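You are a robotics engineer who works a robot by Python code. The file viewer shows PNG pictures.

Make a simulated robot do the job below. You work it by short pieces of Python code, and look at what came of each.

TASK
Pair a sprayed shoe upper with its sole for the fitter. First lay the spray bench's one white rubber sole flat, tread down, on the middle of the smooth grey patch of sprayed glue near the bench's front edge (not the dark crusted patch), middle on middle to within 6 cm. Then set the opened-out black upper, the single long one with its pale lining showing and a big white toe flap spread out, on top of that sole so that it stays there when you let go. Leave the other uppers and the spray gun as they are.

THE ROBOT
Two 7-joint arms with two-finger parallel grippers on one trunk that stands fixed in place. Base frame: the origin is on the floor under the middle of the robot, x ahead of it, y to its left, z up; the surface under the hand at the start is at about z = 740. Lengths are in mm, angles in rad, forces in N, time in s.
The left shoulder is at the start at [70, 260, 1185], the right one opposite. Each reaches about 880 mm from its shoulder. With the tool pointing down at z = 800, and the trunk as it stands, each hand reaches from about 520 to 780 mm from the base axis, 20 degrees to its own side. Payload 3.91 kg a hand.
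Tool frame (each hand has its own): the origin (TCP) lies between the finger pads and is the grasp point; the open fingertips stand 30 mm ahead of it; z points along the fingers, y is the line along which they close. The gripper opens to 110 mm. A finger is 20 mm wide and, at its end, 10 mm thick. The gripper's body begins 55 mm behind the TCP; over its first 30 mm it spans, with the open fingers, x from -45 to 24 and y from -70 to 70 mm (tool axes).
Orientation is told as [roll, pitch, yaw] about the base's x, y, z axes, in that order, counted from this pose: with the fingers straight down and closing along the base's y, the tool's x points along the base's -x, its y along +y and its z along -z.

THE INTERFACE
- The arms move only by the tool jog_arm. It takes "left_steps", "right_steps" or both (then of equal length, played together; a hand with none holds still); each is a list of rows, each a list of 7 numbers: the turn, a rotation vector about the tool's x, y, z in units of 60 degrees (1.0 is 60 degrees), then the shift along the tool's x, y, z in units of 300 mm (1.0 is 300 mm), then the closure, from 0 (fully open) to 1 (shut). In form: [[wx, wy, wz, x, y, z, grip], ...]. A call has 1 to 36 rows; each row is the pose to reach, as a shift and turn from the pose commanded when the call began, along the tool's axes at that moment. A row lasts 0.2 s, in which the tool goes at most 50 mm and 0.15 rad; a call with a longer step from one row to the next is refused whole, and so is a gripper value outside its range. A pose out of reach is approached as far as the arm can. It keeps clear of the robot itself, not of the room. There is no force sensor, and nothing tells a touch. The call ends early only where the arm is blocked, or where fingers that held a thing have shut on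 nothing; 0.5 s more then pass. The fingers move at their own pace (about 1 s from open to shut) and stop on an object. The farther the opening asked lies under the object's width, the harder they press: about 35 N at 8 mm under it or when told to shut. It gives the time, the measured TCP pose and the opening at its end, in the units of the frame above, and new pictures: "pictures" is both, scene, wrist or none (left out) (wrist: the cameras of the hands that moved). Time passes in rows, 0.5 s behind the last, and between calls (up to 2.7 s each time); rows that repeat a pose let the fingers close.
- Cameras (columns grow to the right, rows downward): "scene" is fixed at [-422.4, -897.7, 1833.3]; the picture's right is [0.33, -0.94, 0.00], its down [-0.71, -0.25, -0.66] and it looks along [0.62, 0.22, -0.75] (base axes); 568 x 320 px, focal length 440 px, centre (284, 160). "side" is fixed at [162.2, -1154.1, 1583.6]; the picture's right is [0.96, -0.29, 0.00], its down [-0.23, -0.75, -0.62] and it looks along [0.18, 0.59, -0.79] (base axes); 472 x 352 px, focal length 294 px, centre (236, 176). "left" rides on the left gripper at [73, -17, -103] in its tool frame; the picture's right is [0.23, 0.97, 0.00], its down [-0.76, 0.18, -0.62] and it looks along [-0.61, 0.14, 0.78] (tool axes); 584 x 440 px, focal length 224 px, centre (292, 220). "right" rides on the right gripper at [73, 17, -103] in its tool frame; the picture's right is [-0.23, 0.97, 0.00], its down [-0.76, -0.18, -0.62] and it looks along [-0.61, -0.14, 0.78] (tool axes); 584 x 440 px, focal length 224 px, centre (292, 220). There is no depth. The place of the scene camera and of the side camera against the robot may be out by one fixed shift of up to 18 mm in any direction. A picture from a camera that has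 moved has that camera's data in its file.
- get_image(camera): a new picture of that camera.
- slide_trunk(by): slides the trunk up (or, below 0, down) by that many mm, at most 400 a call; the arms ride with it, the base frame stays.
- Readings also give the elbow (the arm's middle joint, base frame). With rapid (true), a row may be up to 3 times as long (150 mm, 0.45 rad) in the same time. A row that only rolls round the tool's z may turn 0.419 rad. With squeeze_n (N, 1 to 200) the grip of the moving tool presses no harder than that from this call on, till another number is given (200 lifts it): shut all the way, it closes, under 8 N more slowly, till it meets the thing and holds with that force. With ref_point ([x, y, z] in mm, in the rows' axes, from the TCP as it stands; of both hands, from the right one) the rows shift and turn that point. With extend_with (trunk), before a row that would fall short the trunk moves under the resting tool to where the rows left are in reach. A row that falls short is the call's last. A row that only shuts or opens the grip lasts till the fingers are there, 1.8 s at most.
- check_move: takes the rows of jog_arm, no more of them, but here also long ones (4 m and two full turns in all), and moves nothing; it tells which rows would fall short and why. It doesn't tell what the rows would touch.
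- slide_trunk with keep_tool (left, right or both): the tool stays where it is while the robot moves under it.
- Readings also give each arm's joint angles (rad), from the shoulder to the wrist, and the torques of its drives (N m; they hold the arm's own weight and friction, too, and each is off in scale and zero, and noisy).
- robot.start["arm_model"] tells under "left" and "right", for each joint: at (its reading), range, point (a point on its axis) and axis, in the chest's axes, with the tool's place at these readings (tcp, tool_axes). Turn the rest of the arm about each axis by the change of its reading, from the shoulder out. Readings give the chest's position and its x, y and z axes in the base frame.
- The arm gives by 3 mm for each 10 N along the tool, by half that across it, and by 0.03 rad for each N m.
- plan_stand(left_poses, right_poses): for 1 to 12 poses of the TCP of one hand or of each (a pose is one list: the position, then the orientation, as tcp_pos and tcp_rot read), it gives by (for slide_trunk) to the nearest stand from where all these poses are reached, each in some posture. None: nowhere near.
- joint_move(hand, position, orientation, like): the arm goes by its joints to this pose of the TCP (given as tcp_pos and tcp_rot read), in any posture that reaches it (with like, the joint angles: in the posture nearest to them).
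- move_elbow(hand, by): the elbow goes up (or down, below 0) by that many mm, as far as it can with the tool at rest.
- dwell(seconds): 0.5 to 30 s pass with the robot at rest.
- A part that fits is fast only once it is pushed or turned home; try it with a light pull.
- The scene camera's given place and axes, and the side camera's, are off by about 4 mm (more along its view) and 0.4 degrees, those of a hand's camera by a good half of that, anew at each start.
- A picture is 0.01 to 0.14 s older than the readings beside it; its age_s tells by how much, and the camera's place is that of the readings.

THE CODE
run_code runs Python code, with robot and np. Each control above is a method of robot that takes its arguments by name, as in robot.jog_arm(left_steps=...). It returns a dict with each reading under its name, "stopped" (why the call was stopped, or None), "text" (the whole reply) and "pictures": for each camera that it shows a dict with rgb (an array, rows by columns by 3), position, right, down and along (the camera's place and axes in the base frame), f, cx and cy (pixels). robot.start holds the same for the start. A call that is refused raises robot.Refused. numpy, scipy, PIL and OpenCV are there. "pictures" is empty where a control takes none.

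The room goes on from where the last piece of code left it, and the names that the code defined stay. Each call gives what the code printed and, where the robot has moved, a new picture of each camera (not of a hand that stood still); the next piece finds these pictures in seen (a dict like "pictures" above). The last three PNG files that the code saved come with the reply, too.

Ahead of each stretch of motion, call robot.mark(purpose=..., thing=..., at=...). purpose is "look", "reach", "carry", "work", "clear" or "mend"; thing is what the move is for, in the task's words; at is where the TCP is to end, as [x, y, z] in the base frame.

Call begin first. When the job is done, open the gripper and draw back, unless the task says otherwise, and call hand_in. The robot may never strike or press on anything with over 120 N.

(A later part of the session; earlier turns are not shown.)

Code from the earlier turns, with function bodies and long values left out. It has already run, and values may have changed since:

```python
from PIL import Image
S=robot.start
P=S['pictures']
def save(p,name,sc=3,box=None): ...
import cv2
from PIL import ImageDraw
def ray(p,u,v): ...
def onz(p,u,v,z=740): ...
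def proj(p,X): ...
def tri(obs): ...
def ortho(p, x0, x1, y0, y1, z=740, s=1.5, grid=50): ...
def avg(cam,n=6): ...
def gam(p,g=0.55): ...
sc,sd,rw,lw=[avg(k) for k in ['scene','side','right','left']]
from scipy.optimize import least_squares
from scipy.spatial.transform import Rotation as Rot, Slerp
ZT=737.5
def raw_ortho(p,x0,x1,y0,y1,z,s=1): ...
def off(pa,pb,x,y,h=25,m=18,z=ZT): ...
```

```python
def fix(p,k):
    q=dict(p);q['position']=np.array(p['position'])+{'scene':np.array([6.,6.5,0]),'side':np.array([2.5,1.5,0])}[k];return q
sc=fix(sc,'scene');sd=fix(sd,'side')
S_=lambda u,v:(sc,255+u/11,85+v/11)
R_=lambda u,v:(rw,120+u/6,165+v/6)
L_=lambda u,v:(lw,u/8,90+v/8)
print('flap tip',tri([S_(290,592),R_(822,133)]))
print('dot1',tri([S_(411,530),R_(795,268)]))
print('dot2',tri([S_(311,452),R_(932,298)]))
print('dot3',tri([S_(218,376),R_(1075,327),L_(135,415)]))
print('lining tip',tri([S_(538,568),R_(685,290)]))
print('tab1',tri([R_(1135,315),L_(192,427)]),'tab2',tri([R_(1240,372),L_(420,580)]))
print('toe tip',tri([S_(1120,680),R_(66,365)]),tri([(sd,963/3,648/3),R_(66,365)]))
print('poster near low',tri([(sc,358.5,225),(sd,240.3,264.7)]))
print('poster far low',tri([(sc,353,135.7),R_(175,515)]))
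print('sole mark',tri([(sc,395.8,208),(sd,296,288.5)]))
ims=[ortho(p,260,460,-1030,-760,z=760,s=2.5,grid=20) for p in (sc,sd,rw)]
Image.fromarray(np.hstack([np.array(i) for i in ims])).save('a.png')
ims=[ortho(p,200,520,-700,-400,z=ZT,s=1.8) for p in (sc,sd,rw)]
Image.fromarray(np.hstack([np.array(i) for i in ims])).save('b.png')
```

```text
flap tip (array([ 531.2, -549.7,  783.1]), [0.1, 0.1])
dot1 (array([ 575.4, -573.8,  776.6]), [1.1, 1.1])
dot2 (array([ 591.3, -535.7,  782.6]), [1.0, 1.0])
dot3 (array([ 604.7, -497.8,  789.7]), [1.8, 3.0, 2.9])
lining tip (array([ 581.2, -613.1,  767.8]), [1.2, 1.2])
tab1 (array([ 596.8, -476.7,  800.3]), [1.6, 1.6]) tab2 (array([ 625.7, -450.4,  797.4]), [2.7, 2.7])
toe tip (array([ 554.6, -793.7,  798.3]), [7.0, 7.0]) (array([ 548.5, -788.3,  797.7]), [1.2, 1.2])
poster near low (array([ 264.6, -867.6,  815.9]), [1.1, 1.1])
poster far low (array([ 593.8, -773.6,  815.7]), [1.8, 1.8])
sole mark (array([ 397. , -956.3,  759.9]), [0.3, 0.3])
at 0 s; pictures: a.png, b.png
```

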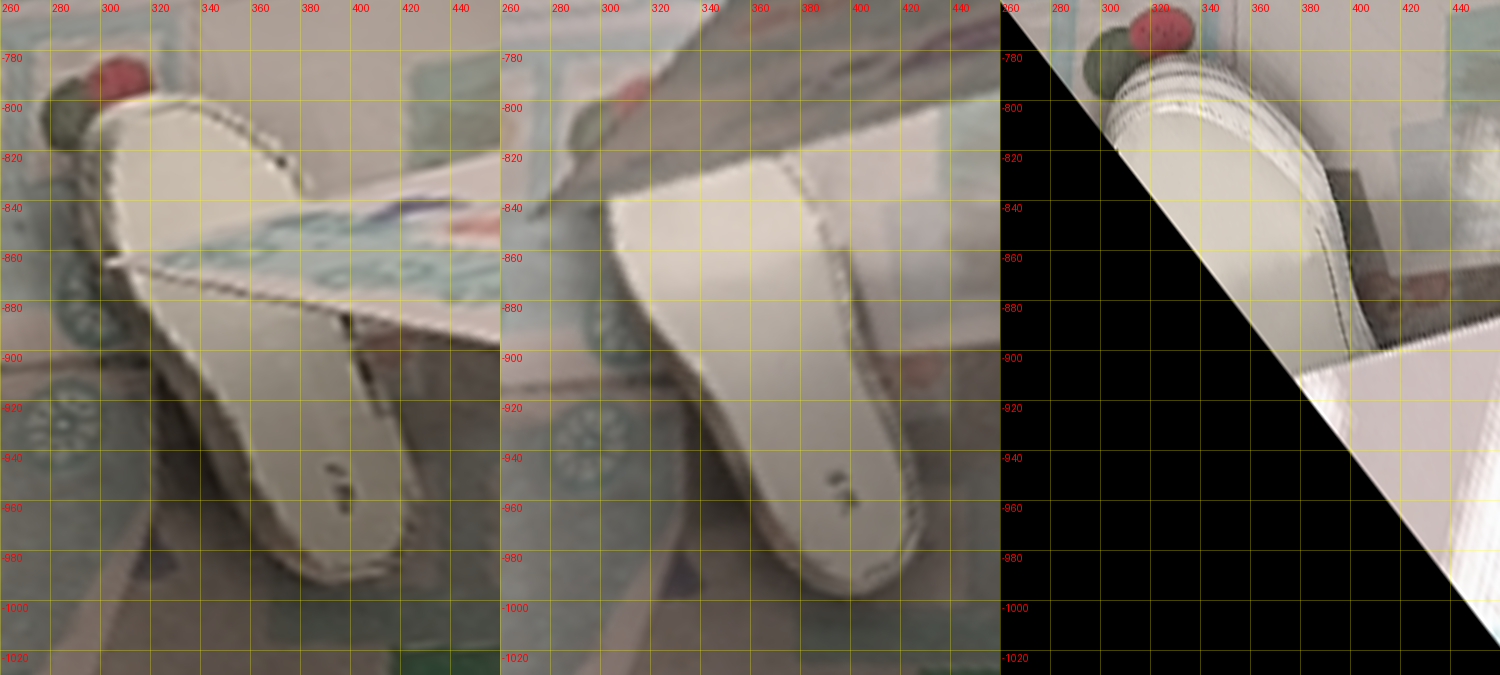

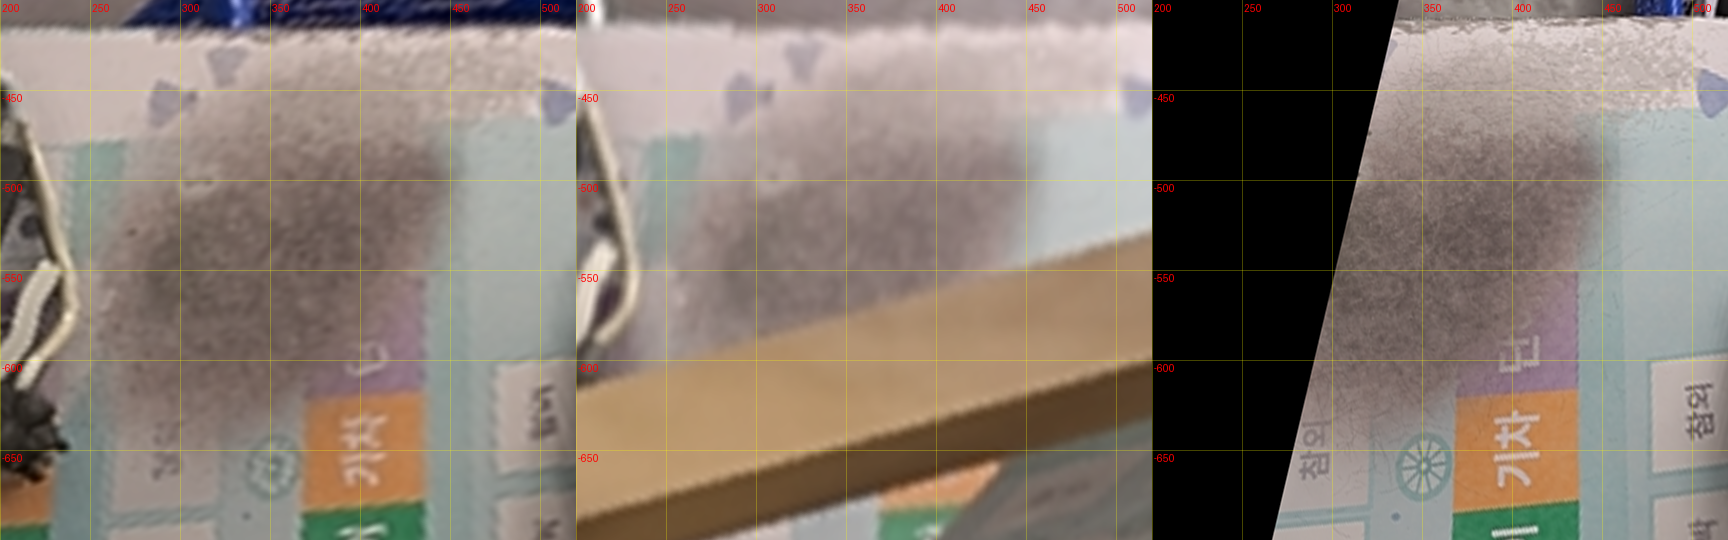

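```python
from scipy.interpolate import PchipInterpolator
R0=np.diag([-1.,1,-1])
def rpy2R(r): return Rot.from_euler('xyz',r).as_matrix()@R0
def R2rpy(R): return Rot.from_matrix(R@R0.T).as_euler('xyz')
def Rtilt(az,t):
    az,t=np.radians([az,t]);a=np.array([np.cos(az),np.sin(az),0]);k=np.array([0,0,1.])
    z=a*np.sin(t)-k*np.cos(t);x=a*np.cos(t)+k*np.sin(t);return np.stack([x,np.cross(z,x),z],1)
cur={'p':np.array(S['right_tcp_pos']),'R':rpy2R(S['right_tcp_rot']),'g':0.}
def path(wps,v=40,w=0.12,ease=True):
    # wps: list of (p,R,g); smooth curve through them from the commanded pose
    ps=[cur['p']]+[np.array(q[0],float) for q in wps];Rs=[cur['R']]+[q[1] for q in wps];gs=[cur['g']]+[q[2] for q in wps]
    ts=[0]
    for i in range(1,len(ps)):
        vi=v[i-1] if isinstance(v,list) else v
        ts.append(ts[-1]+max(np.linalg.norm(ps[i]-ps[i-1])/vi,Rot.from_matrix(Rs[i-1].T@Rs[i]).magnitude()/w,0.3))
    fp=PchipInterpolator(ts,np.array(ps));fr=Slerp(ts,Rot.from_matrix(np.array(Rs)))
    n=int(np.ceil(ts[-1]))+(1 if ease else 0)
    while True:
        d=np.ones(n)
        if ease and n>2: d[0]=d[-1]=.5
        T=np.minimum(np.cumsum(d)/d.sum()*ts[-1],ts[-1])
        out=[(fp(t),fr(t).as_matrix(),float(np.interp(t,ts,gs))) for t in T]
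        pp=np.array([cur['p']]+[o[0] for o in out])
        if np.linalg.norm(np.diff(pp,axis=0),axis=1).max()<49: return out
        n+=1
def rows(poses):
    return [[*(Rot.from_matrix(cur['R'].T@R).as_rotvec()/(np.pi/3)).tolist(),*(cur['R'].T@(p-cur['p'])/300).tolist(),g] for p,R,g in poses]
def go(poses,pictures='both',**kw):
    global last
    r=robot.jog_arm(right_steps=rows(poses),pictures=pictures,**kw);last=r
    if r['stopped']:
        cur.update(p=np.array(r['right_tcp_pos']),R=rpy2R(r['right_tcp_rot']),g=poses[-1][2])
    else: cur.update(p=np.array(poses[-1][0]),R=poses[-1][1],g=poses[-1][2])
    print('stopped',r['stopped'],'t',r['time_s'],'\npos',r['right_tcp_pos'],'want',np.round(poses[-1][0],1),'rot',r['right_tcp_rot'],'want',R2rpy(poses[-1][1]).round(3),'\nopen',r['right_opening'],'q',r['right_joint angles'],'tau',r['right_joint torques'],'elbow',r['right_elbow'],'chest',r.get('chest position'))
    return r
AM=S['arm_model']['right'];CH=np.array(S['chest position'])
def fk(q):
    R=np.eye(3);t=np.zeros(3);pts=[]
    for i in range(7):
        p=np.array(AM['point'][i]);a=np.array(AM['axis'][i]);pts.append(R@p+t+CH)
        Ri=Rot.from_rotvec(a/np.linalg.norm(a)*(q[i]-AM['at'][i])).as_matrix()
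        t=t+R@(p-Ri@p);R=R@Ri
    return R@np.array(AM['tcp'])+t+CH,R@np.array(AM['tool_axes']).T,np.array(pts)
lo,hi=np.array(AM['range']).T
def ik(p,R,q0):
    def f(q):
        a,b,_=fk(q);return np.r_[a-p,300*Rot.from_matrix(b.T@R).as_rotvec(),3*(q-q0)]
    s=least_squares(f,np.clip(q0,lo+.03,hi-.03),bounds=(lo+.02,hi-.02));return s.x,np.linalg.norm(s.fun[:6])
az=-68;a=np.array([np.cos(np.radians(az)),np.sin(np.radians(az)),0])
G=np.array([342,-842,766.]);Rg=Rtilt(az,58)
pre=G-a*85+[0,0,45]
pl=path([(G-a*170+[25,0,120],Rtilt(az-10,45),0),(pre,Rg,0),(G,Rg,0)])
q=np.array(AM['at'])
for p,R,g in pl:
    q,e=ik(p,R,q);print(p.round(),q.round(2),round(e,1),fk(q)[2][3].round())
print(robot.check_move(right_steps=rows(pl))['text'])
for az2 in (-68,-80,-90):
    a2=Rtilt(az2,0)[:,0];qq=q
    for s in np.linspace(0,1,8):
        qq,e=ik(G*(1-s)+s*(np.array([352,-535,766])-a2*58),Rtilt(az*(1-s)+s*az2,58),qq)
    print(az2,qq.round(2),e,fk(qq)[2][[3,5]].round())
```

```text
[ 428. -470.  996.] [-0.56  2.38  0.13  2.02 -0.8   0.36  2.41] 0.0 [ 241. -518. 1403.]
[ 412. -473.  995.] [-0.55  2.4   0.11  2.07 -0.82  0.34  2.33] 0.0 [ 242. -512. 1410.]
[ 396. -478.  994.] [-0.54  2.42  0.08  2.11 -0.84  0.31  2.24] 0.0 [ 243. -507. 1414.]
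[ 382. -485.  991.] [-0.54  2.44  0.06  2.15 -0.86  0.27  2.15] 0.0 [ 245. -503. 1417.]
[ 370. -494.  987.] [-0.55  2.45  0.04  2.19 -0.88  0.22  2.06] 0.0 [ 248. -500. 1419.]
[ 358. -505.  982.] [-0.56  2.46  0.01  2.22 -0.89  0.16  1.96] 0.0 [ 251. -498. 1418.]
[ 348. -518.  976.] [-0.57  2.46 -0.02  2.24 -0.91  0.09  1.87] 0.0 [ 255. -497. 1415.]
[ 339. -531.  970.] [-0.59  2.46 -0.04  2.26 -0.92  0.01  1.77] 0.0 [ 259. -499. 1410.]
[ 330. -547.  963.] [-0.62  2.45 -0.07  2.27 -0.93 -0.07  1.67] 0.0 [ 263. -502. 1404.]
[ 323. -563.  955.] [-0.65  2.44 -0.1   2.28 -0.94 -0.16  1.57] 0.0 [ 266. -507. 1395.]
[ 317. -580.  946.] [-0.68  2.42 -0.14  2.28 -0.95 -0.26  1.46] 0.0 [ 269. -514. 1384.]
[ 313. -599.  936.] [-0.71  2.39 -0.17  2.27 -0.95 -0.36  1.35] 0.0 [ 269. -522. 1372.]
[ 309. -618.  926.] [-0.73  2.35 -0.2   2.25 -0.94 -0.46  1.22] 0.0 [ 268. -533. 1359.]
[ 306. -637.  915.] [-0.76  2.31 -0.23  2.22 -0.92 -0.56  1.08] 0.0 [ 263. -544. 1345.]
[ 304. -657.  903.] [-0.78  2.26 -0.27  2.18 -0.87 -0.66  0.91] 0.0 [ 255. -557. 1331.]
[ 303. -677.  891.] [-0.79  2.21 -0.31  2.13 -0.8  -0.75  0.71] 0.0 [ 244. -570. 1317.]
[ 304. -699.  873.] [-0.84  2.15 -0.33  2.07 -0.69 -0.87  0.56] 0.0 [ 237. -582. 1296.]
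[ 306. -729.  843.] [-0.99  2.1  -0.32  1.95 -0.49 -0.98  0.39] 0.0 [ 239. -590. 1261.]
[ 310. -760.  813.] [-1.13  2.01 -0.27  1.8  -0.23 -1.05  0.11] 0.1 [ 222. -605. 1223.]
[ 318. -792.  792.] [-1.13  1.7   0.    1.65 -0.08 -0.98 -0.43] 2.3 [ 128. -635. 1178.]
[ 333. -825.  774.] [-1.13  1.69  0.01  1.54 -0.06 -0.84 -0.46] 25.4 [ 125. -635. 1177.]
[ 342. -842.  766.] [-1.13  1.7   0.01  1.49 -0.06 -0.78 -0.46] 37.9 [ 127. -635. 1177.]
every row is in reach
-68 [-1.13  1.75 -0.01  2.39  0.11 -1.51 -0.55] 124.39128620535632 [[ 143. -632. 1185.]
 [ 214. -430.  960.]]
-80 [-1.13  1.7  -0.04  2.41  0.31 -1.6  -0.64] 153.41658412705115 [[ 127. -635. 1177.]
 [ 212. -427.  966.]]
-90 [-1.13  2.55  0.17  2.22 -1.1  -0.43  1.42] 156.26660561243088 [[ 369. -468. 1291.]
 [ 354. -415. 1019.]]
at 0 s; pictures: scene, side
```

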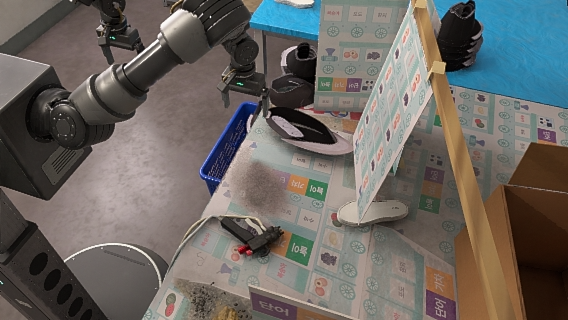

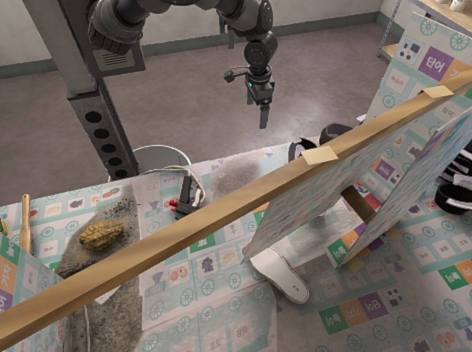

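```python
CH0=np.array(S['chest position'])
def ikm(p,R,q0):
    def f(q):
        a,b,_=fk(q);m=np.minimum(q-lo,hi-q)
        return np.r_[a-p,300*Rot.from_matrix(b.T@R).as_rotvec(),0.5*(q-q0),8*np.maximum(0.5-m,0)]
    s=least_squares(f,np.clip(q0,lo+.03,hi-.03),bounds=(lo+.01,hi-.01));return s.x,np.linalg.norm(s.fun[:6])
C=np.array([352,-535,766.])
poses={'grasp':(G,Rg),'pl-68':(C-a*58,Rg),'pl-45':(C-Rtilt(-45,0)[:,0]*58,Rtilt(-45,58)),'pl-90':(C-Rtilt(-90,0)[:,0]*58,Rtilt(-90,58)),'up':(np.array([650,-600,785]),Rtilt(-100,0)),'uppl':(np.array([400,-535,810]),Rtilt(-80,0))}
for dz in (0,-100,-180,-250,-320):
    CH=CH0+[0,0,dz];print(dz)
    for k,(p,R) in poses.items():
        q,e=ikm(p,R,np.array([-.7,2.2,-.3,2.1,-.6,-.7,.6]));print('  ',k,q.round(2),round(e,1),round(np.minimum(q-lo,hi-q).min(),2),fk(q)[2][3].round())
CH=CH0
rng=np.random.default_rng(0)
for k in ['grasp','pl-68','up']:
    print(k)
    for i in range(8):
        q,e=ikm(*poses[k],rng.uniform(lo,hi))
        if e<3: print('  ',q.round(2),round(np.minimum(q-lo,hi-q).min(),2),fk(q)[2][3].round())
print(robot.check_move(right_steps=rows(pl+[(pre,Rg,1),(poses['pl-68'][0]+[0,0,30],Rg,1),(poses['pl-68'][0],Rg,1)]))['text'])
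```

```text
0
   grasp [-0.15  1.39 -0.65  1.35 -0.03 -0.81 -0.89] 0.0 1.0 [  81. -629. 1095.]
   pl-68 [ 0.21  1.07 -1.06  2.16 -0.29 -1.96 -0.63] 0.2 0.05 [ 128. -578.  987.]
   pl-45 [ 0.68  1.18 -1.71  2.22 -0.97 -1.82  0.1 ] 0.1 0.19 [ 174. -598. 1048.]
   pl-90 [-1.14  2.56  0.17  2.21 -1.1  -0.42  1.43] 153.8 0.01 [ 372. -465. 1289.]
   up [-1.14  2.52 -0.04  1.3  -0.18  0.48  1.05] 119.9 0.01 [ 361. -481. 1284.]
   uppl [-1.03  2.16  0.13  1.83 -0.57  0.08  0.49] 0.1 0.13 [ 269. -571. 1270.]
-100
   grasp [-0.66  1.84 -0.43  1.58 -0.21 -0.78 -0.3 ] 0.0 0.5 [ 145. -628. 1137.]
   pl-68 [-1.14  2.56  0.21  2.45 -1.37 -0.74  1.48] 95.6 0.01 [ 372. -464. 1190.]
   pl-45 [-1.14  1.94  0.05  2.5  -0.29 -1.64 -0.28] 29.3 0.01 [ 209. -612. 1114.]
   pl-90 [-1.14  2.56  0.38  2.31 -1.45 -0.31  1.62] 90.6 0.01 [ 374. -459. 1192.]
   up [-1.14  2.56 -0.02  1.1  -0.24  0.73  1.01] 60.0 0.01 [ 369. -470. 1188.]
   uppl [-0.68  2.08  0.16  1.93 -0.9   0.18  0.46] 0.0 0.47 [ 212. -587. 1213.]
-180
   grasp [-0.48  2.07 -0.68  1.7  -0.23 -0.69 -0.11] 0.0 0.5 [ 166. -601. 1139.]
   pl-68 [-1.06  2.56  0.23  2.5  -1.46 -0.67  1.51] 76.3 0.01 [ 363. -463. 1134.]
   pl-45 [-1.01  2.16 -0.19  2.5  -0.04 -1.63 -0.3 ] 59.0 0.01 [ 260. -578. 1087.]
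   pl-90 [-1.05  2.56  0.36  2.36 -1.46 -0.28  1.6 ] 72.6 0.01 [ 363. -460. 1138.]
   up [-1.14  2.56  0.1   0.9  -0.5   0.93  0.81] 31.6 0.01 [ 370. -466. 1109.]
   uppl [-0.44  2.14  0.1   1.95 -1.01  0.33  0.46] 0.0 0.42 [ 185. -576. 1180.]
-250
   grasp [-0.07  2.08 -0.77  1.76 -0.44 -0.63 -0.25] 0.0 0.49 [ 102. -601. 1097.]
   pl-68 [-0.83  2.56  0.27  2.5  -1.46 -0.47  1.34] 79.4 0.01 [ 325. -462. 1129.]
   pl-45 [-0.69  2.56 -0.55  2.5  -0.02 -1.19 -0.  ] 93.4 0.01 [ 284. -483. 1155.]
   pl-90 [-0.81  2.56  0.33  2.45 -1.46 -0.16  1.52] 73.0 0.01 [ 321. -461. 1136.]
   up [-1.12  2.56  0.28  0.74 -0.91  0.97  0.47] 34.5 0.01 [ 370. -462. 1047.]
   uppl [-0.29  2.24  0.07  1.93 -1.06  0.5   0.44] 0.0 0.33 [ 166. -555. 1153.]
-320
   grasp [ 0.24  2.08 -0.73  1.76 -0.7  -0.56 -0.36] 0.0 0.49 [  52. -601. 1031.]
   pl-68 [-0.54  2.56  0.31  2.5  -1.46 -0.24  1.12] 78.9 0.01 [ 260. -461. 1124.]
   pl-45 [-0.11  2.56 -0.48  2.5  -0.49 -0.66  0.07] 101.4 0.01 [ 131. -481. 1167.]
   pl-90 [-0.55  2.56  0.32  2.5  -1.46 -0.03  1.38] 75.8 0.01 [ 263. -461. 1122.]
   up [-1.    2.56  0.31  0.76 -1.08  0.95  0.35] 51.0 0.01 [ 355. -461. 1014.]
   uppl [-0.19  2.35  0.05  1.85 -1.12  0.67  0.37] 0.1 0.21 [ 151. -527. 1121.]
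grasp
   [ 2.96  1.76  2.53  1.35 -0.03 -0.81 -0.91] 0.01 [  78. -628. 1093.]
   [-0.13  0.58  0.66  1.35  0.11 -0.77 -2.51] 0.49 [  53. -482.  877.]
   [ 1.01  0.35  2.07  1.35 -0.03 -0.69  1.72] 0.49 [ 354. -415.  987.]
   [-0.32  0.81  0.38  1.35  0.08 -0.79 -2.01] 0.84 [  18. -542.  937.]
   [ 0.99  1.43 -2.04  1.35 -0.06 -0.8  -0.56] 0.53 [ 128. -631. 1130.]
pl-68
   [ 0.53  1.11 -1.53  2.16  0.   -1.96 -0.69] 0.05 [ 169. -585. 1016.]
   [ 0.42  1.11 -1.38  2.16 -0.09 -1.96 -0.67] 0.05 [ 155. -584. 1008.]
up
right hand would fall short: row 24, 25 (row 24: the arm would meet the robot's body; short by 4.0 mm and 0.0 rad; another posture of the arm reaches the last pose; with extend_with the robot looks for a place from which the rows are in reach)
at 0 s; pictures: scene, side
```

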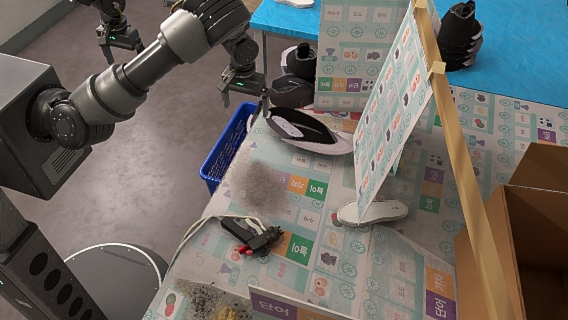

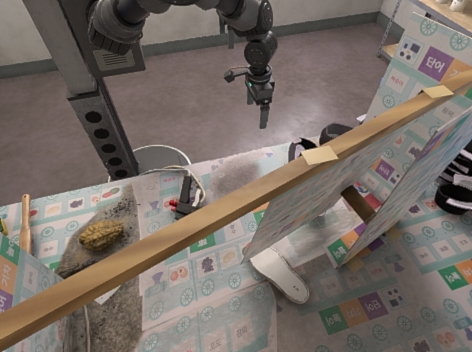

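```python
Rg=Rtilt(-68,50);G=np.array([341,-840,769.])
pre=G-a*80+[0,0,45]
pl=path([(G-a*170+[25,0,120],Rtilt(az-10,40),0),(pre,Rg,0)])
print(len(pl))
for azp in (-68,-60,-52):
    Rp=Rtilt(azp,50);Pp=np.array([355,-537,769])-Rtilt(azp,0)[:,0]*60
    print(azp,Pp.round(),robot.check_move(right_steps=rows(pl+[(G,Rg,0),(G-a*170+[0,0,20],Rg,1),(Pp+[0,0,25],Rp,1),(Pp,Rp,1),(Pp+[0,0,100],Rtilt(azp,35),0),(np.array([560,-540,900]),Rtilt(-100,0),0),(np.array([560,-540,780]),Rtilt(-100,0),0)]))['text'])
    print(ikm(Pp,Rp,np.array([.4,1.1,-1.4,2.1,0,-1.8,-.6])))
print('hose',tri([(sc,650/3,648/3),(sd,566/3,512/3)]),'red',tri([(sc,728/3,748/3),(sd,520/3,608/3)]))
save(gam(sd),'a.png',9,(210,30,300,140));save(gam(sc),'b.png',9,(200,25,290,125))
```

```text
20
-68 [ 333. -481.  769.] right hand would fall short: row 26, 27 (row 26: joint 5, 6 at its end (1 is at the shoulder); short by 220.0 mm and 0.785 rad; another posture of the arm reaches the last pose; with extend_with the robot looks for a place from which the rows are in reach)
(array([ 0.25842837,  1.13956912, -1.16108063,  2.20661288,  0.10868893,
       -1.84806203, -0.93530493]), np.float64(0.13196975753082013))
-60 [ 325. -485.  769.] right hand would fall short: row 26, 27 (row 26: joint 6 at its end (1 is at the shoulder); short by 229.0 mm and 0.89 rad; another posture of the arm reaches the last pose; with extend_with the robot looks for a place from which the rows are in reach)
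(array([ 0.42056377,  1.22450172, -1.40109214,  2.24360422, -0.03306745,
       -1.7404935 , -0.77067404]), np.float64(0.10787022056237809))
-52 [ 318. -490.  769.] right hand would fall short: row 26, 27 (row 26: joint 6 at its end (1 is at the shoulder); short by 214.0 mm and 0.908 rad; another posture of the arm reaches the last pose; with extend_with the robot looks for a place from which the rows are in reach)
(array([ 0.54871385,  1.2700711 , -1.51479746,  2.26524437, -0.44649147,
       -1.64998516, -0.43170777]), np.float64(0.08549495471040487))
hose (array([ 196.3, -467.5,  764.9]), [3.3, 3.3]) red (array([ 121.6, -581.2,  759.5]), [1.3, 1.3])
at 0 s; pictures: scene, side, a.png, b.png
```

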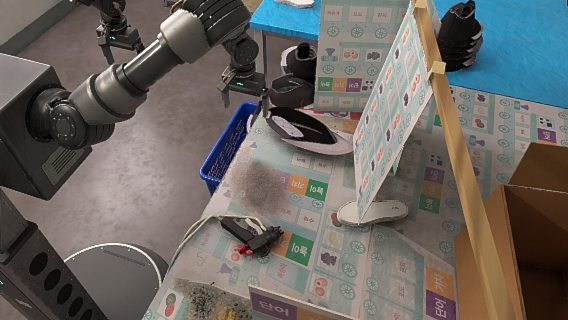

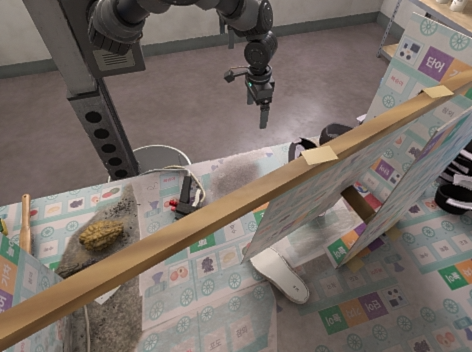

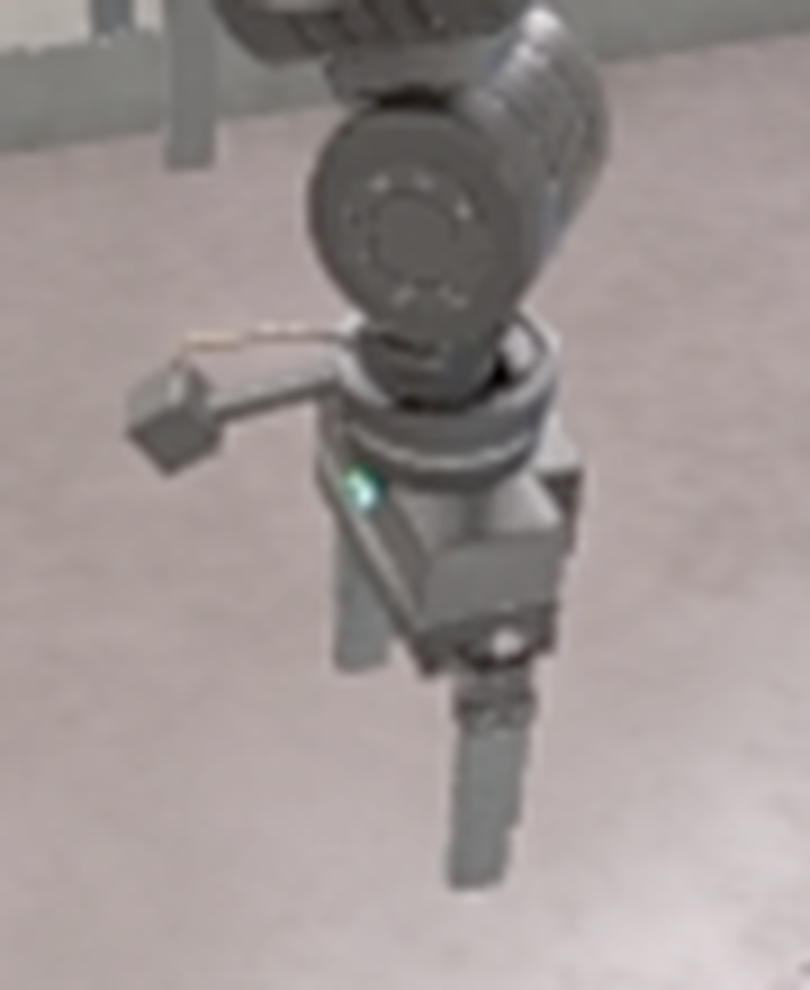

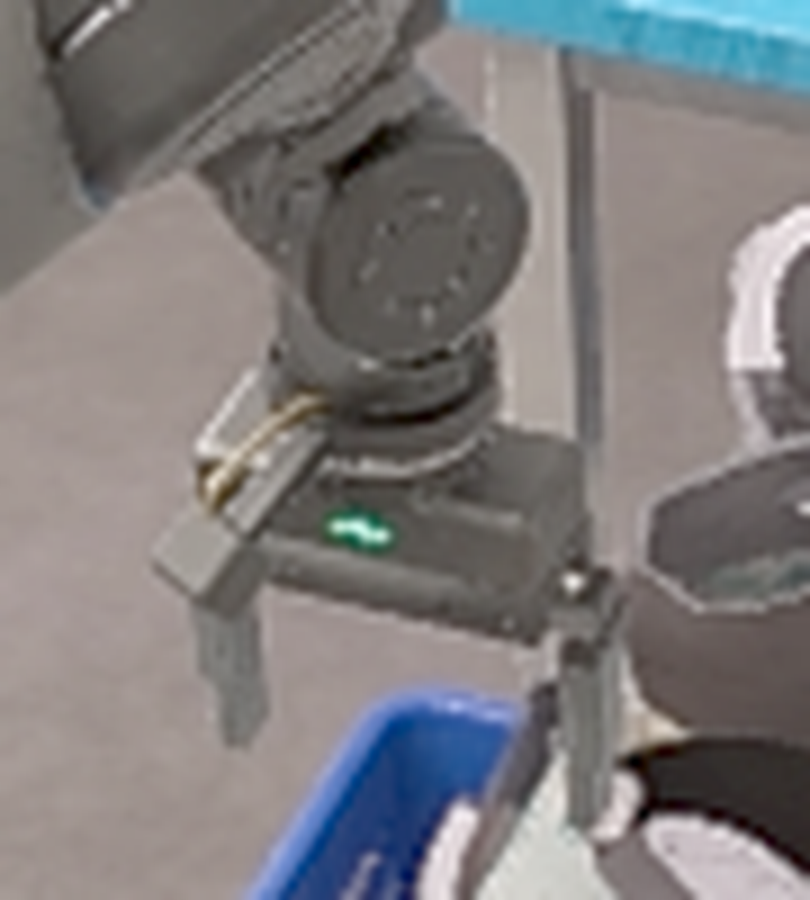

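```python
def ikf(p,R,q0,j,val):
    def f(q):
        a,b,_=fk(q);return np.r_[a-p,300*Rot.from_matrix(b.T@R).as_rotvec(),0.1*(q-q0),200*(q[j]-val)]
    s=least_squares(f,np.clip(q0,lo+.03,hi-.03),bounds=(lo+.01,hi-.01));return s.x,np.linalg.norm(s.fun[:6])
Rp=Rtilt(-62,50);Pp=np.array([355,-537,769])-Rtilt(-62,0)[:,0]*60
mid=(G-a*170+[25,0,120],Rtilt(az-10,40))
poses={'mid':mid,'pre':(pre,Rg),'grasp':(G,Rg),'place':(Pp,Rp),'lift':(Pp+[0,0,100],Rtilt(-62,35)),'above':(np.array([560,-540,900]),Rtilt(-100,0)),'up':(np.array([560,-540,780]),Rtilt(-100,0)),'uppl':(np.array([320,-500,810]),Rtilt(-70,0))}
for k,(p,R) in poses.items():
    print(k)
    for j1 in (-.8,-.4,0,.4,.8,1.2,1.6,2.0):
        q,e=ikf(p,R,np.array([j1,1.3,-.9-j1,1.8,0,-1,-.5]),0,j1)
        if e<1: print('   ',q.round(2),round(np.minimum(q-lo,hi-q).min(),2),fk(q)[2][3].round())
```

```text
mid
    [-0.4   1.87 -0.28  2.09 -1.09 -0.73  0.4 ] 0.37 [ 136. -624. 1267.]
    [ 0.    1.67 -0.43  2.07 -1.36 -0.78  0.34] 0.11 [  97. -638. 1210.]
    [ 0.4   1.63 -0.77  2.07 -1.43 -0.8   0.33] 0.04 [  90. -639. 1193.]
    [ 0.8   1.62 -1.14  2.06 -1.46 -0.81  0.32] 0.01 [  86. -639. 1186.]
pre
    [-0.8   1.11  0.5   1.77 -0.46 -1.02 -1.1 ] 0.35 [ -22. -606. 1058.]
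    [-0.4   1.7  -0.58  1.77 -0.32 -0.89 -0.35] 0.74 [ 106. -637. 1205.]
    [ 0.    1.66 -0.91  1.77 -0.34 -0.9  -0.42] 0.74 [  89. -639. 1194.]
    [ 0.4   1.64 -1.27  1.77 -0.35 -0.91 -0.47] 0.74 [  79. -639. 1187.]
    [ 0.8   1.64 -1.63  1.77 -0.36 -0.91 -0.5 ] 0.74 [  71. -639. 1181.]
    [ 1.2   1.65 -2.    1.77 -0.37 -0.92 -0.54] 0.57 [  62. -639. 1174.]
    [ 1.6   1.68 -2.34  1.77 -0.39 -0.93 -0.6 ] 0.23 [  50. -638. 1163.]
grasp
    [-0.4   1.34 -0.18  1.35 -0.28 -0.72 -0.95] 0.75 [  62. -627. 1088.]
    [ 0.    1.46 -0.78  1.35 -0.26 -0.68 -0.72] 1.11 [  91. -633. 1120.]
    [ 0.4   1.48 -1.25  1.35 -0.24 -0.67 -0.65] 1.09 [ 103. -634. 1130.]
    [ 0.8   1.48 -1.7   1.35 -0.23 -0.66 -0.59] 0.87 [ 113. -634. 1137.]
    [ 1.2   1.47 -2.16  1.35 -0.22 -0.65 -0.52] 0.4 [ 124. -633. 1145.]
place
    [ 0.    1.12 -0.79  2.24 -0.29 -1.77 -0.78] 0.24 [  91. -591. 1000.]
    [ 0.4   1.21 -1.38  2.24  0.04 -1.77 -0.83] 0.24 [ 138. -603. 1037.]
    [ 0.8   1.19 -1.92  2.24  0.3  -1.77 -0.86] 0.24 [ 181. -601. 1061.]
    [ 1.2   1.05 -2.55  2.23  0.7  -1.78 -0.91] 0.01 [ 250. -579. 1087.]
lift
above
up
    [ 1.2   0.82 -1.3   0.82 -1.4  -0.18  0.12] 0.07 [ 332. -517. 1092.]
    [ 1.6   0.78 -2.36  1.07 -0.88  0.36  0.58] 0.21 [ 353. -511. 1171.]
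uppl
    [ 0.4   1.38 -0.65  2.08 -1.45 -0.27  0.24] 0.02 [ 128. -627. 1110.]
    [ 0.8   1.43 -1.14  2.09 -1.32 -0.25  0.26] 0.14 [ 136. -630. 1138.]
    [ 1.2   1.44 -1.6   2.09 -1.24 -0.24  0.26] 0.22 [ 143. -631. 1155.]
    [ 1.6   1.43 -2.06  2.1  -1.16 -0.22  0.27] 0.3 [ 151. -630. 1172.]
    [ 2.    1.37 -2.56  2.11 -1.03 -0.2   0.29] 0.01 [ 165. -627. 1200.]
at 0 s; pictures: none, as the robot has not moved
```

```python
def sample(p,R,n=25):
    out=[]
    for i in range(n):
        q0=rng.uniform(lo,hi);q0[4:]*=.3
        q,e=ikm(p,R,q0)
        if e<1.5 and all(np.abs(q-o).max()>.35 for o in out): out.append(q)
    return sorted(out,key=lambda q:q[0])
tests={'up_vert':(np.array([560,-540,780]),Rtilt(-100,0)),
 'up_tilt20':(np.array([560,-540,780]),Rtilt(-100,20)),
 'up_lean25':(np.array([560,-540,780]),Rot.from_euler('y',-25,degrees=True).as_matrix()@Rtilt(-100,10)),
 'heel':(np.array([615,-465,785]),Rtilt(-15,20)),
 'place':(Pp,Rp)}
for dz in (0,-80):
    CH=CH0+[0,0,dz]
    for k,(p,R) in tests.items():
        print(dz,k)
        for q in sample(p,R,14): print('   ',q.round(2),round(np.minimum(q-lo,hi-q).min(),2),fk(q)[2][3].round())
CH=CH0
```

```text
0 up_vert
    [ 1.51  0.82 -2.11  1.01 -1.04  0.26  0.45] 0.43 [ 346. -518. 1151.]
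    [1.52 0.22 2.15 1.01 1.05 0.25 2.01] 0.41 [ 432. -366. 1150.]
0 up_tilt20
    [ 1.5  -0.01  2.1   1.2   0.74  0.28  2.02] 0.39 [ 446. -281. 1143.]
    [ 1.51  0.69 -2.17  1.05 -1.18 -0.03  0.61] 0.28 [ 376. -481. 1149.]
0 up_lean25
    [ 0.45  0.26  0.68  1.46 -0.97 -1.52 -1.12] 0.48 [ 248. -375.  870.]
    [ 1.17  1.1  -1.55  1.47 -0.87 -0.43  0.46] 0.59 [ 254. -583. 1108.]
    [ 1.48  1.06 -2.07  1.5  -0.7  -0.33  0.62] 0.5 [ 277. -576. 1152.]
    [ 1.51  0.02  2.09  1.48  0.83 -0.41  1.89] 0.42 [ 445. -293. 1145.]
0 heel
    [ 0.6   0.16  0.18  1.31  0.98 -1.59  2.19] 0.42 [ 306. -324.  895.]
    [ 1.29  0.88 -1.62  1.31 -0.98 -0.31 -0.95] 0.48 [ 323. -532. 1110.]
    [ 1.52  0.84 -2.07  1.35 -0.79 -0.18 -0.78] 0.5 [ 342. -522. 1155.]
    [ 1.54 -0.08  2.12  1.34  0.84 -0.21  0.55] 0.33 [ 448. -257. 1157.]
0 place
    [-0.12 -0.21  0.32  2.22  1.17 -0.85  2.47] 0.19 [  55. -191.  812.]
    [-0.01  1.12 -0.78  2.23 -0.29 -1.77 -0.78] 0.24 [  90. -591. 1000.]
    [ 0.3   1.2  -1.23  2.24 -0.03 -1.77 -0.82] 0.24 [ 128. -601. 1030.]
    [ 0.66  1.21 -1.73  2.24  0.2  -1.77 -0.85] 0.24 [ 165. -603. 1053.]
    [ 1.2  -0.39  2.56  2.23 -0.71 -0.83  2.22] 0.01 [ 392. -131. 1032.]
-80 up_vert
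    [1.72 0.19 2.16 1.18 1.04 0.36 1.89] 0.41 [ 435. -356. 1141.]
    [ 1.72  0.86 -2.18  1.15 -1.15  0.28  0.49] 0.31 [ 334. -531. 1126.]
-80 up_tilt20
    [ 1.68 -0.05  2.1   1.35  0.74  0.34  1.89] 0.36 [ 448. -269. 1130.]
    [ 1.72  0.73 -2.24  1.2  -1.28  0.02  0.65] 0.18 [ 367. -494. 1129.]
-80 up_lean25
    [-1.09  2.28  0.31  1.66 -0.48 -0.16  0.93] 0.06 [ 307. -542. 1196.]
    [ 0.5   0.2   0.57  1.68 -0.14 -1.77 -1.85] 0.24 [ 268. -351.  795.]
    [ 1.65  1.12 -2.    1.61 -0.93 -0.32  0.65] 0.53 [ 259. -589. 1107.]
    [ 1.71  0.02  2.1   1.62  0.88 -0.29  1.74] 0.42 [ 446. -293. 1142.]
-80 heel
    [-1.14  2.54  0.28  1.54 -0.4   0.06 -0.38] 0.01 [ 369. -468. 1209.]
    [ 0.61  0.3   0.04  1.5   0.74 -1.85  2.55] 0.16 [ 302. -372.  826.]
    [ 1.66  0.89 -2.01  1.46 -0.98 -0.16 -0.75] 0.49 [ 329. -537. 1116.]
    [ 1.73 -0.09  2.13  1.47  0.89 -0.11  0.43] 0.31 [ 447. -252. 1147.]
-80 place
    [-0.24  0.31  0.45  2.46 -0.98 -1.83 -1.43] 0.06 [  13. -388.  752.]
    [ 0.32 -0.39  0.68  2.47  1.42 -0.9   1.63] 0.01 [ 204. -133.  773.]
    [ 0.49  1.31 -1.39  2.44  0.27 -1.89 -1.09] 0.07 [ 134. -618.  996.]
    [ 1.04  1.29 -2.07  2.45  0.43 -1.88 -1.05] 0.07 [ 174. -616. 1027.]
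    [ 1.38 -0.39  2.55  2.45 -0.67 -0.97  2.16] 0.01 [ 414. -131. 1011.]
at 0 s; pictures: none, as the robot has not moved
```

```python
A0=np.array([264.6,-867.6,816]);A1=np.array([593.8,-773.6,816]);A2=np.array([338,-935,1300.])
npo=np.cross(A2-A0,A1-A0);npo/=np.linalg.norm(npo);print(npo)
hand=np.array([[x,y,z] for x in(-45,24) for y in(-75,75) for z in(-55,-100)]+[[x,y,30] for x in(-10,10) for y in(-65,65)]+[[73+dx,17+dy,-103+dz] for dx,dz in((12,10),(30,-12)) for dy in(-15,20)])
def clr(p,R):
    W=p+hand@R.T;m=W[:,2]>805
    return round(float(((W[m]-A0)@npo).min()),1),round(float(W[:,2].min()-ZT),1)
pre=G-a*95+[0,0,60]
qpre,e=ikf(pre,Rg,np.array([.7,1.64,-1.54,1.77,-.36,-.91,-.5]),0,.7);print(qpre.round(3),e)
q0=np.array(AM['at'])
for s in np.linspace(0,1,13):
    p,R,pts=fk(q0*(1-s)+qpre*s);print(p.round(),R[:,2].round(2),pts[3].round(),clr(p,R))
print('grasp',clr(G,Rg),R2rpy(Rg))
```

```text
[-0.2704317   0.94708632  0.17289939]
[ 0.7    1.677 -1.51   1.853 -0.426 -0.951 -0.449] 1.4854589517939543e-05
[ 436. -469.  998.] [ 0. -0. -1.] [ 240. -522. 1400.] (288.7, 230.3)
[ 435. -521. 1002.] [ 0.11 -0.06 -0.99] [ 209. -540. 1400.] (243.1, 228.9)
[ 428. -570. 1003.] [ 0.2  -0.13 -0.97] [ 178. -557. 1395.] (198.6, 223.4)
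[ 415. -615. 1000.] [ 0.27 -0.2  -0.94] [ 150. -572. 1385.] (158.5, 213.6)
[ 399. -654.  992.] [ 0.32 -0.27 -0.91] [ 124. -586. 1371.] (125.5, 199.8)
[ 381. -687.  979.] [ 0.35 -0.34 -0.87] [ 102. -598. 1354.] (99.8, 183.0)
[ 362. -714.  961.] [ 0.36 -0.41 -0.84] [  83. -609. 1333.] (81.2, 162.8)
[ 345. -734.  940.] [ 0.36 -0.47 -0.81] [  68. -618. 1310.] (68.9, 140.3)
[ 330. -748.  917.] [ 0.35 -0.52 -0.78] [  59. -625. 1286.] (62.5, 118.1)
[ 318. -755.  893.] [ 0.34 -0.58 -0.75] [  53. -631. 1262.] (61.0, 98.1)
[ 310. -758.  869.] [ 0.32 -0.62 -0.71] [  53. -635. 1237.] (63.7, 81.7)
[ 305. -756.  847.] [ 0.3  -0.67 -0.68] [  57. -638. 1214.] (69.2, 70.2)
[ 305. -752.  829.] [ 0.29 -0.71 -0.64] [  65. -639. 1193.] (63.2, 64.6)
grasp (25.0, 4.6) [2.22044605e-16 8.72664626e-01 1.95476876e+00]
at 0 s; pictures: none, as the robot has not moved
```

```python
robot.mark(purpose='reach',thing='white rubber sole',at=G.tolist())
r=robot.joint_move(hand='right',position=pre.tolist(),orientation=R2rpy(Rg).tolist(),like=qpre.tolist())
print(r['text'])
cur.update(p=pre.copy(),R=Rg,g=0.)
w1=avg('right',4);save(w1,'a.png',2.5)
ims=[ortho(w1,260,460,-1030,-760,z=z,s=3,grid=20) for z in (ZT,762)]
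Image.fromarray(np.hstack([np.array(i) for i in ims])).save('b.png')
```

```text
time_s: 3.6
left_tcp_pos: [449.0, -79.6, 1045.4]
left_tcp_rot: [0.0, -0.001, 0.0]
left_opening: 109.7
left_joint angles: [2.314, -0.276, -2.154, 1.621, -0.716, 0.674, -2.731]
left_joint torques: [16.64, 9.1, 3.14, -5.58, -0.18, 0.06, 0.14]
left_elbow: [343.9, 133.1, 1413.6]
right_tcp_pos: [305.8, -751.9, 828.2]
right_tcp_rot: [0.0, 0.869, 1.956]
right_opening: 110.4
right_joint angles: [0.654, 1.679, -1.468, 1.854, -0.428, -0.948, -0.443]
right_joint torques: [3.52, 17.4, 4.42, 0.0, 0.8, -0.44, 0.19]
right_elbow: [67.4, -640.1, 1192.9]
trunk travel left (down, up): [-695.0, 245.0]
chest position: [-0.4, 0.0, 1184.4]
chest axes: [[1.0, 0.0, -0.0001], [0.0, 1.0, 0.0003], [0.0001, -0.0003, 1.0]]
at 4 s; pictures: scene, right, side, a.png, b.png
```

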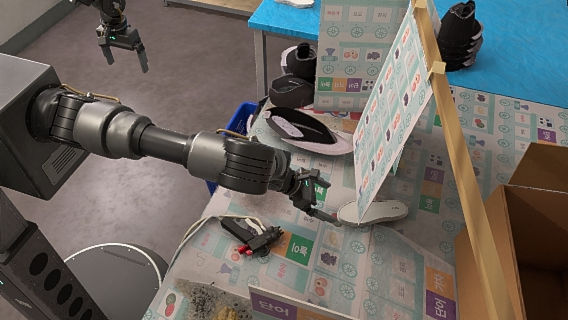

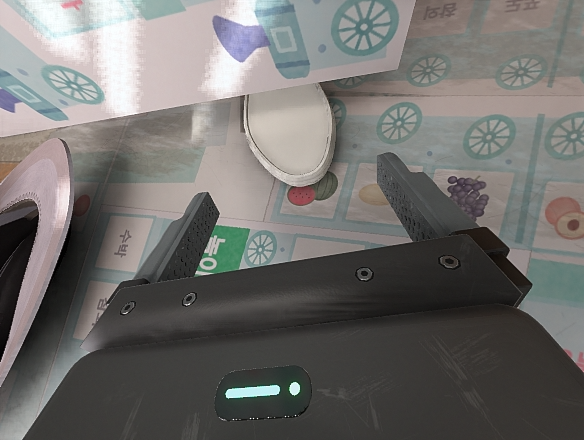

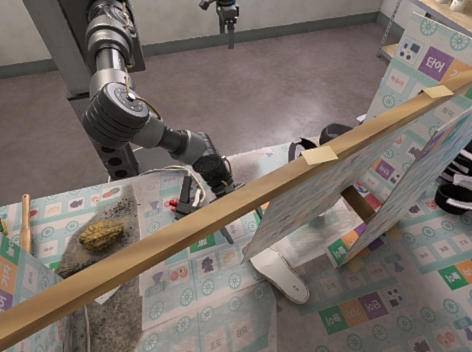

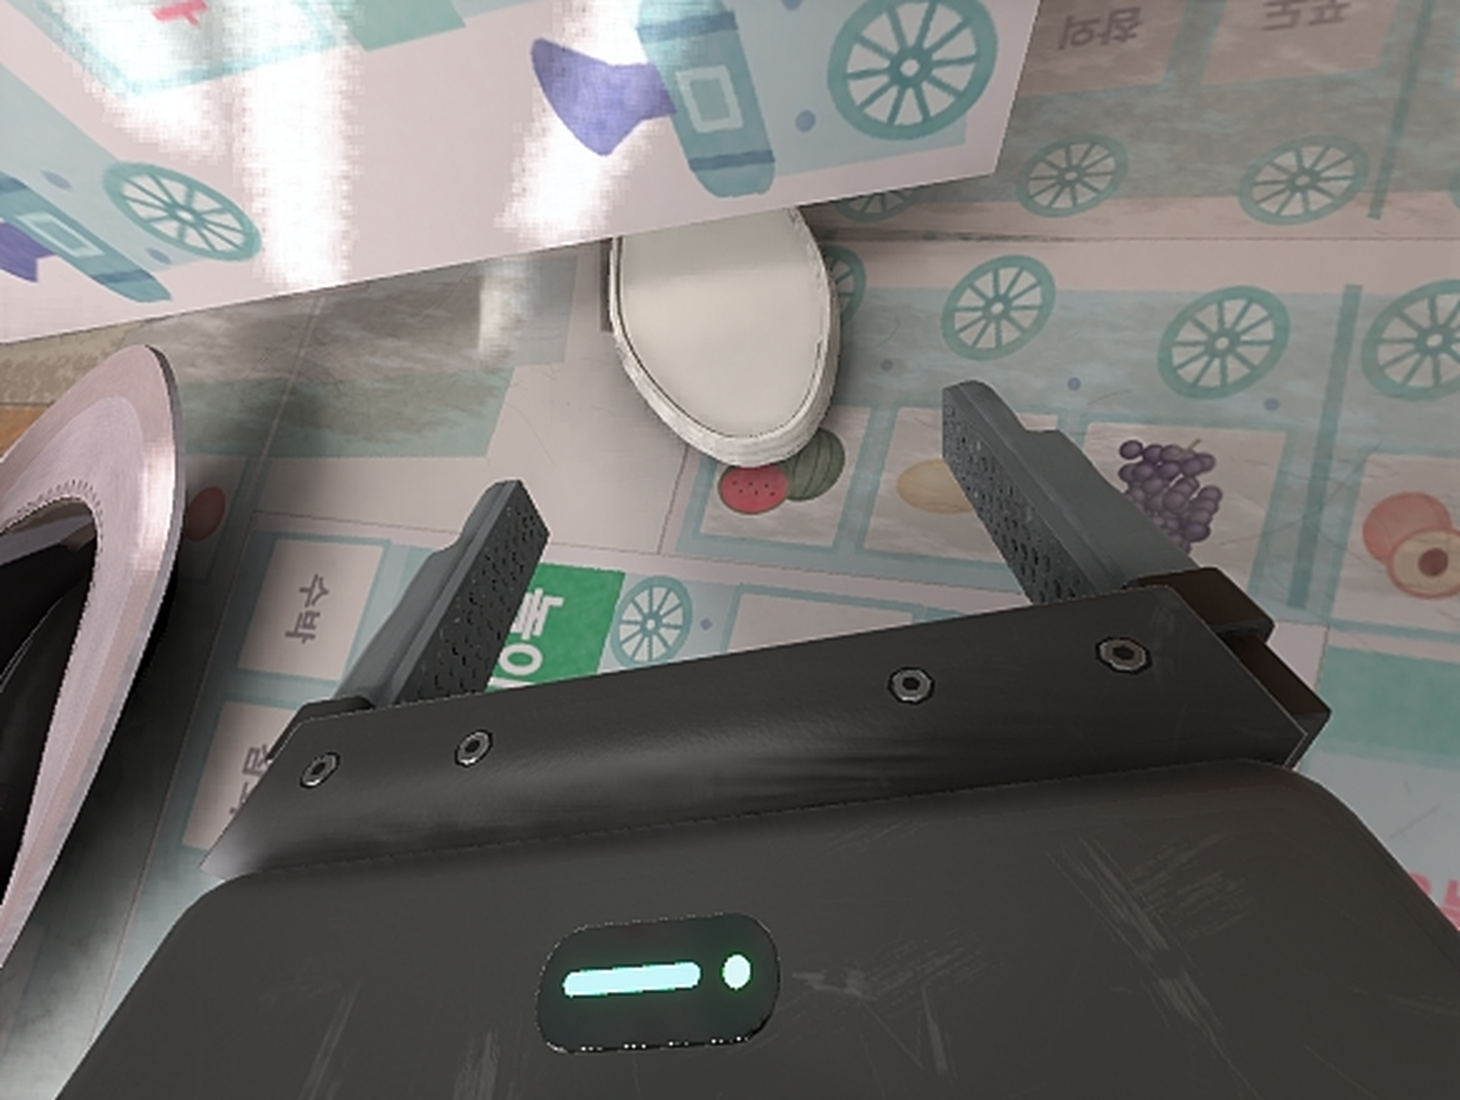

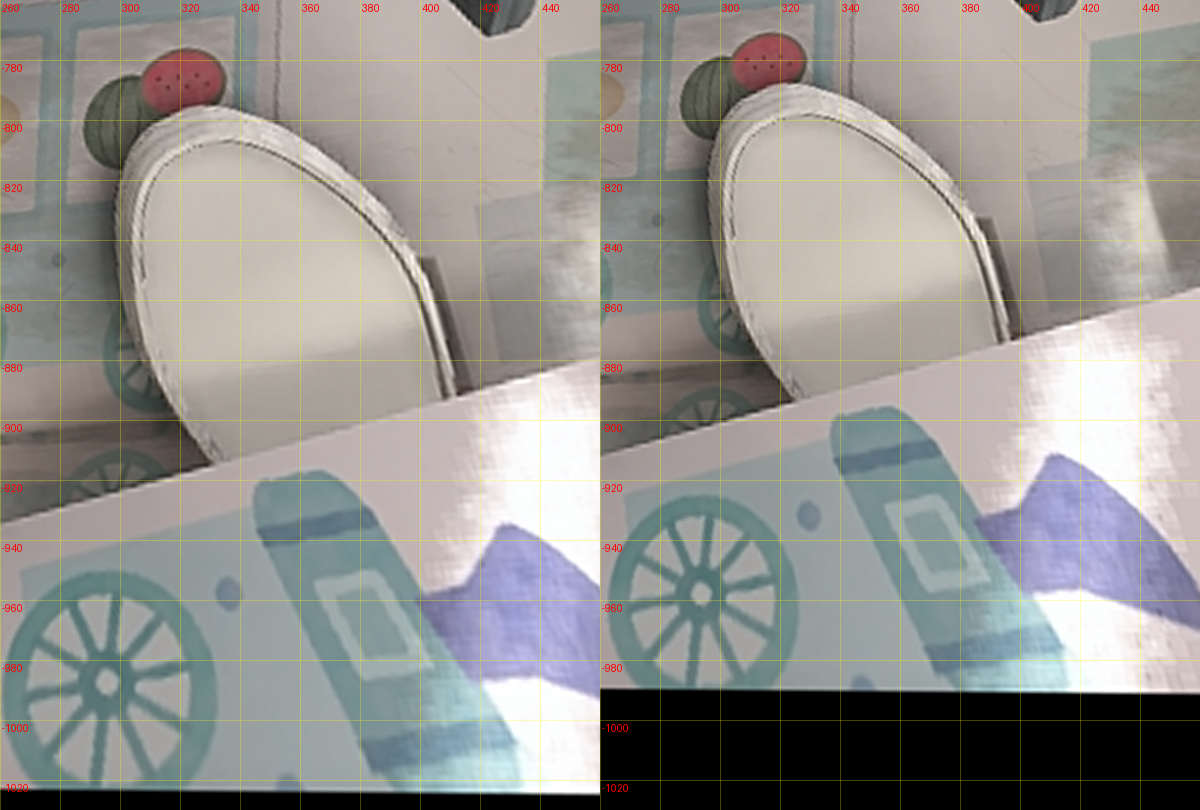

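```python
W=lambda p,u,v:(p,u/2.5,v/2.5)
print('wheel',tri([W(w1,651,623),W(rw,240,215)]))
print('green corner',tri([W(w1,625,572),W(rw,238,256)]))
print('melon',tri([W(w1,753,488),W(rw,106,190)]))
print('poster corner',tri([W(w1,995,173),(sc,358.5,225),(sd,240.3,264.7)]))
print('edge',[onz(w1,u/2.5,v/2.5,816).round() for u,v in [(995,173),(610,238),(0,343)]])
print('toe top',tri([W(w1,745,437),W(rw,60,205)]))
print('upper toe tip',tri([W(w1,150,347),(sd,963/3,648/3),R_(66,365)]))
im=ortho(w1,260,460,-930,-760,z=758,s=5,grid=20);d=ImageDraw.Draw(im)
G=np.array([340,-841,769.5])
for s in(1,-1):
    q=[G+Rg@np.array([x,s*55,z]) for x,z in[(-10,0),(10,30)]]
    d.line([((k[0]-260)*5,(-760-k[1])*5) for k in q],fill='red',width=3)
im.save('a.png')
```

```text
wheel (array([ 347.5, -726.4,  743.7]), [1.1, 1.1])
green corner (array([ 364.2, -743.7,  742.3]), [1.7, 1.7])
melon (array([ 320.8, -785.8,  745.7]), [1.6, 1.6])
poster corner (array([ 263.9, -866.3,  813.2]), [3.3, 2.7, 1.3])
edge [array([ 262., -861.,  816.]), array([ 364., -832.,  816.]), array([ 586., -769.,  816.])]
toe top (array([ 323.6, -798.7,  763.6]), [0.8, 0.8])
upper toe tip (array([ 548.7, -786.3,  797.8]), [2.9, 2.1, 2.1])
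at 4 s; pictures: a.png
```

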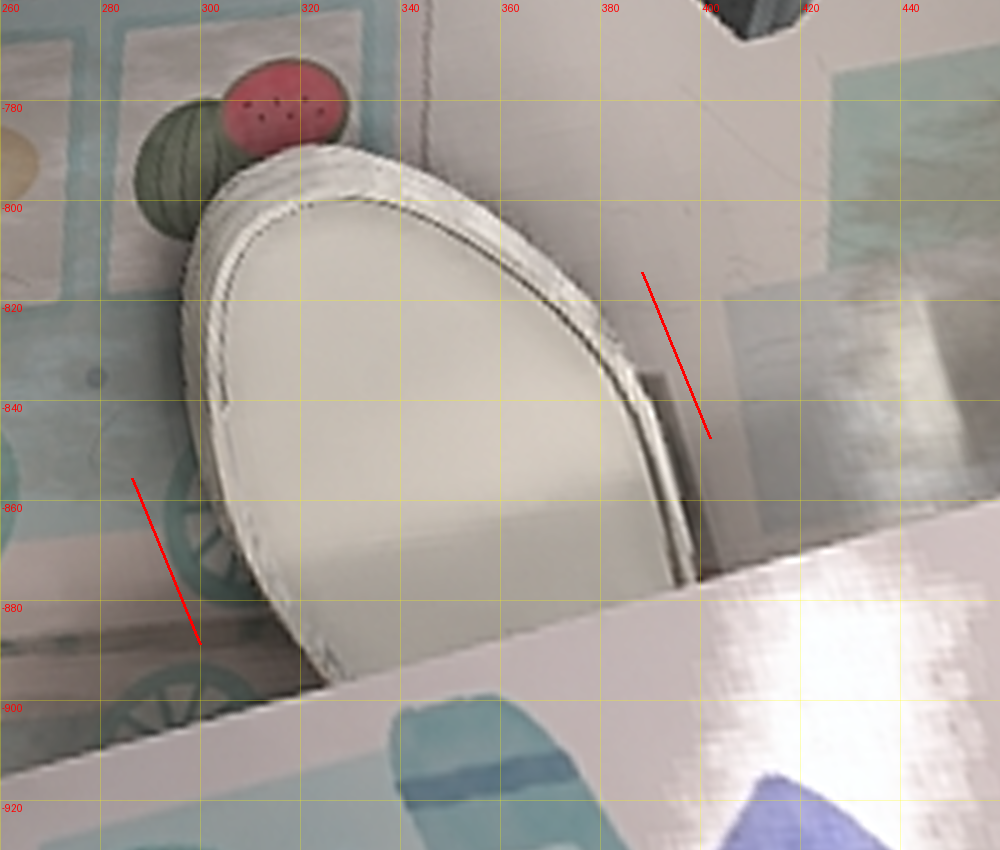

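```python
ZT=740
G=np.array([341.8,-840.5,772.])
pl=path([(G-a*30+[0,0,14],Rg,0),(G,Rg,0)],v=[32,16])
pl+=[(G,Rg,0),(G,Rg,1)]
robot.mark(purpose='reach',thing='white rubber sole',at=G.tolist())
r=go(pl)
w2=avg('right',3);save(w2,'a.png',2.5)
```

```text
stopped None t 6.3 
pos [342.5, -840.3, 771.1] want [ 341.8 -840.5  772. ] rot [-0.001, 0.869, 1.954] want [0.    0.873 1.955] 
open 85.4 q [0.609, 1.489, -1.471, 1.358, -0.251, -0.665, -0.616] tau [6.11, 19.94, 4.24, -1.08, 0.91, -0.38, 0.17] elbow [108.3, -635.3, 1135.6] chest [-0.4, -0.1, 1184.4]
at 6 s; pictures: scene, right, side, a.png
```

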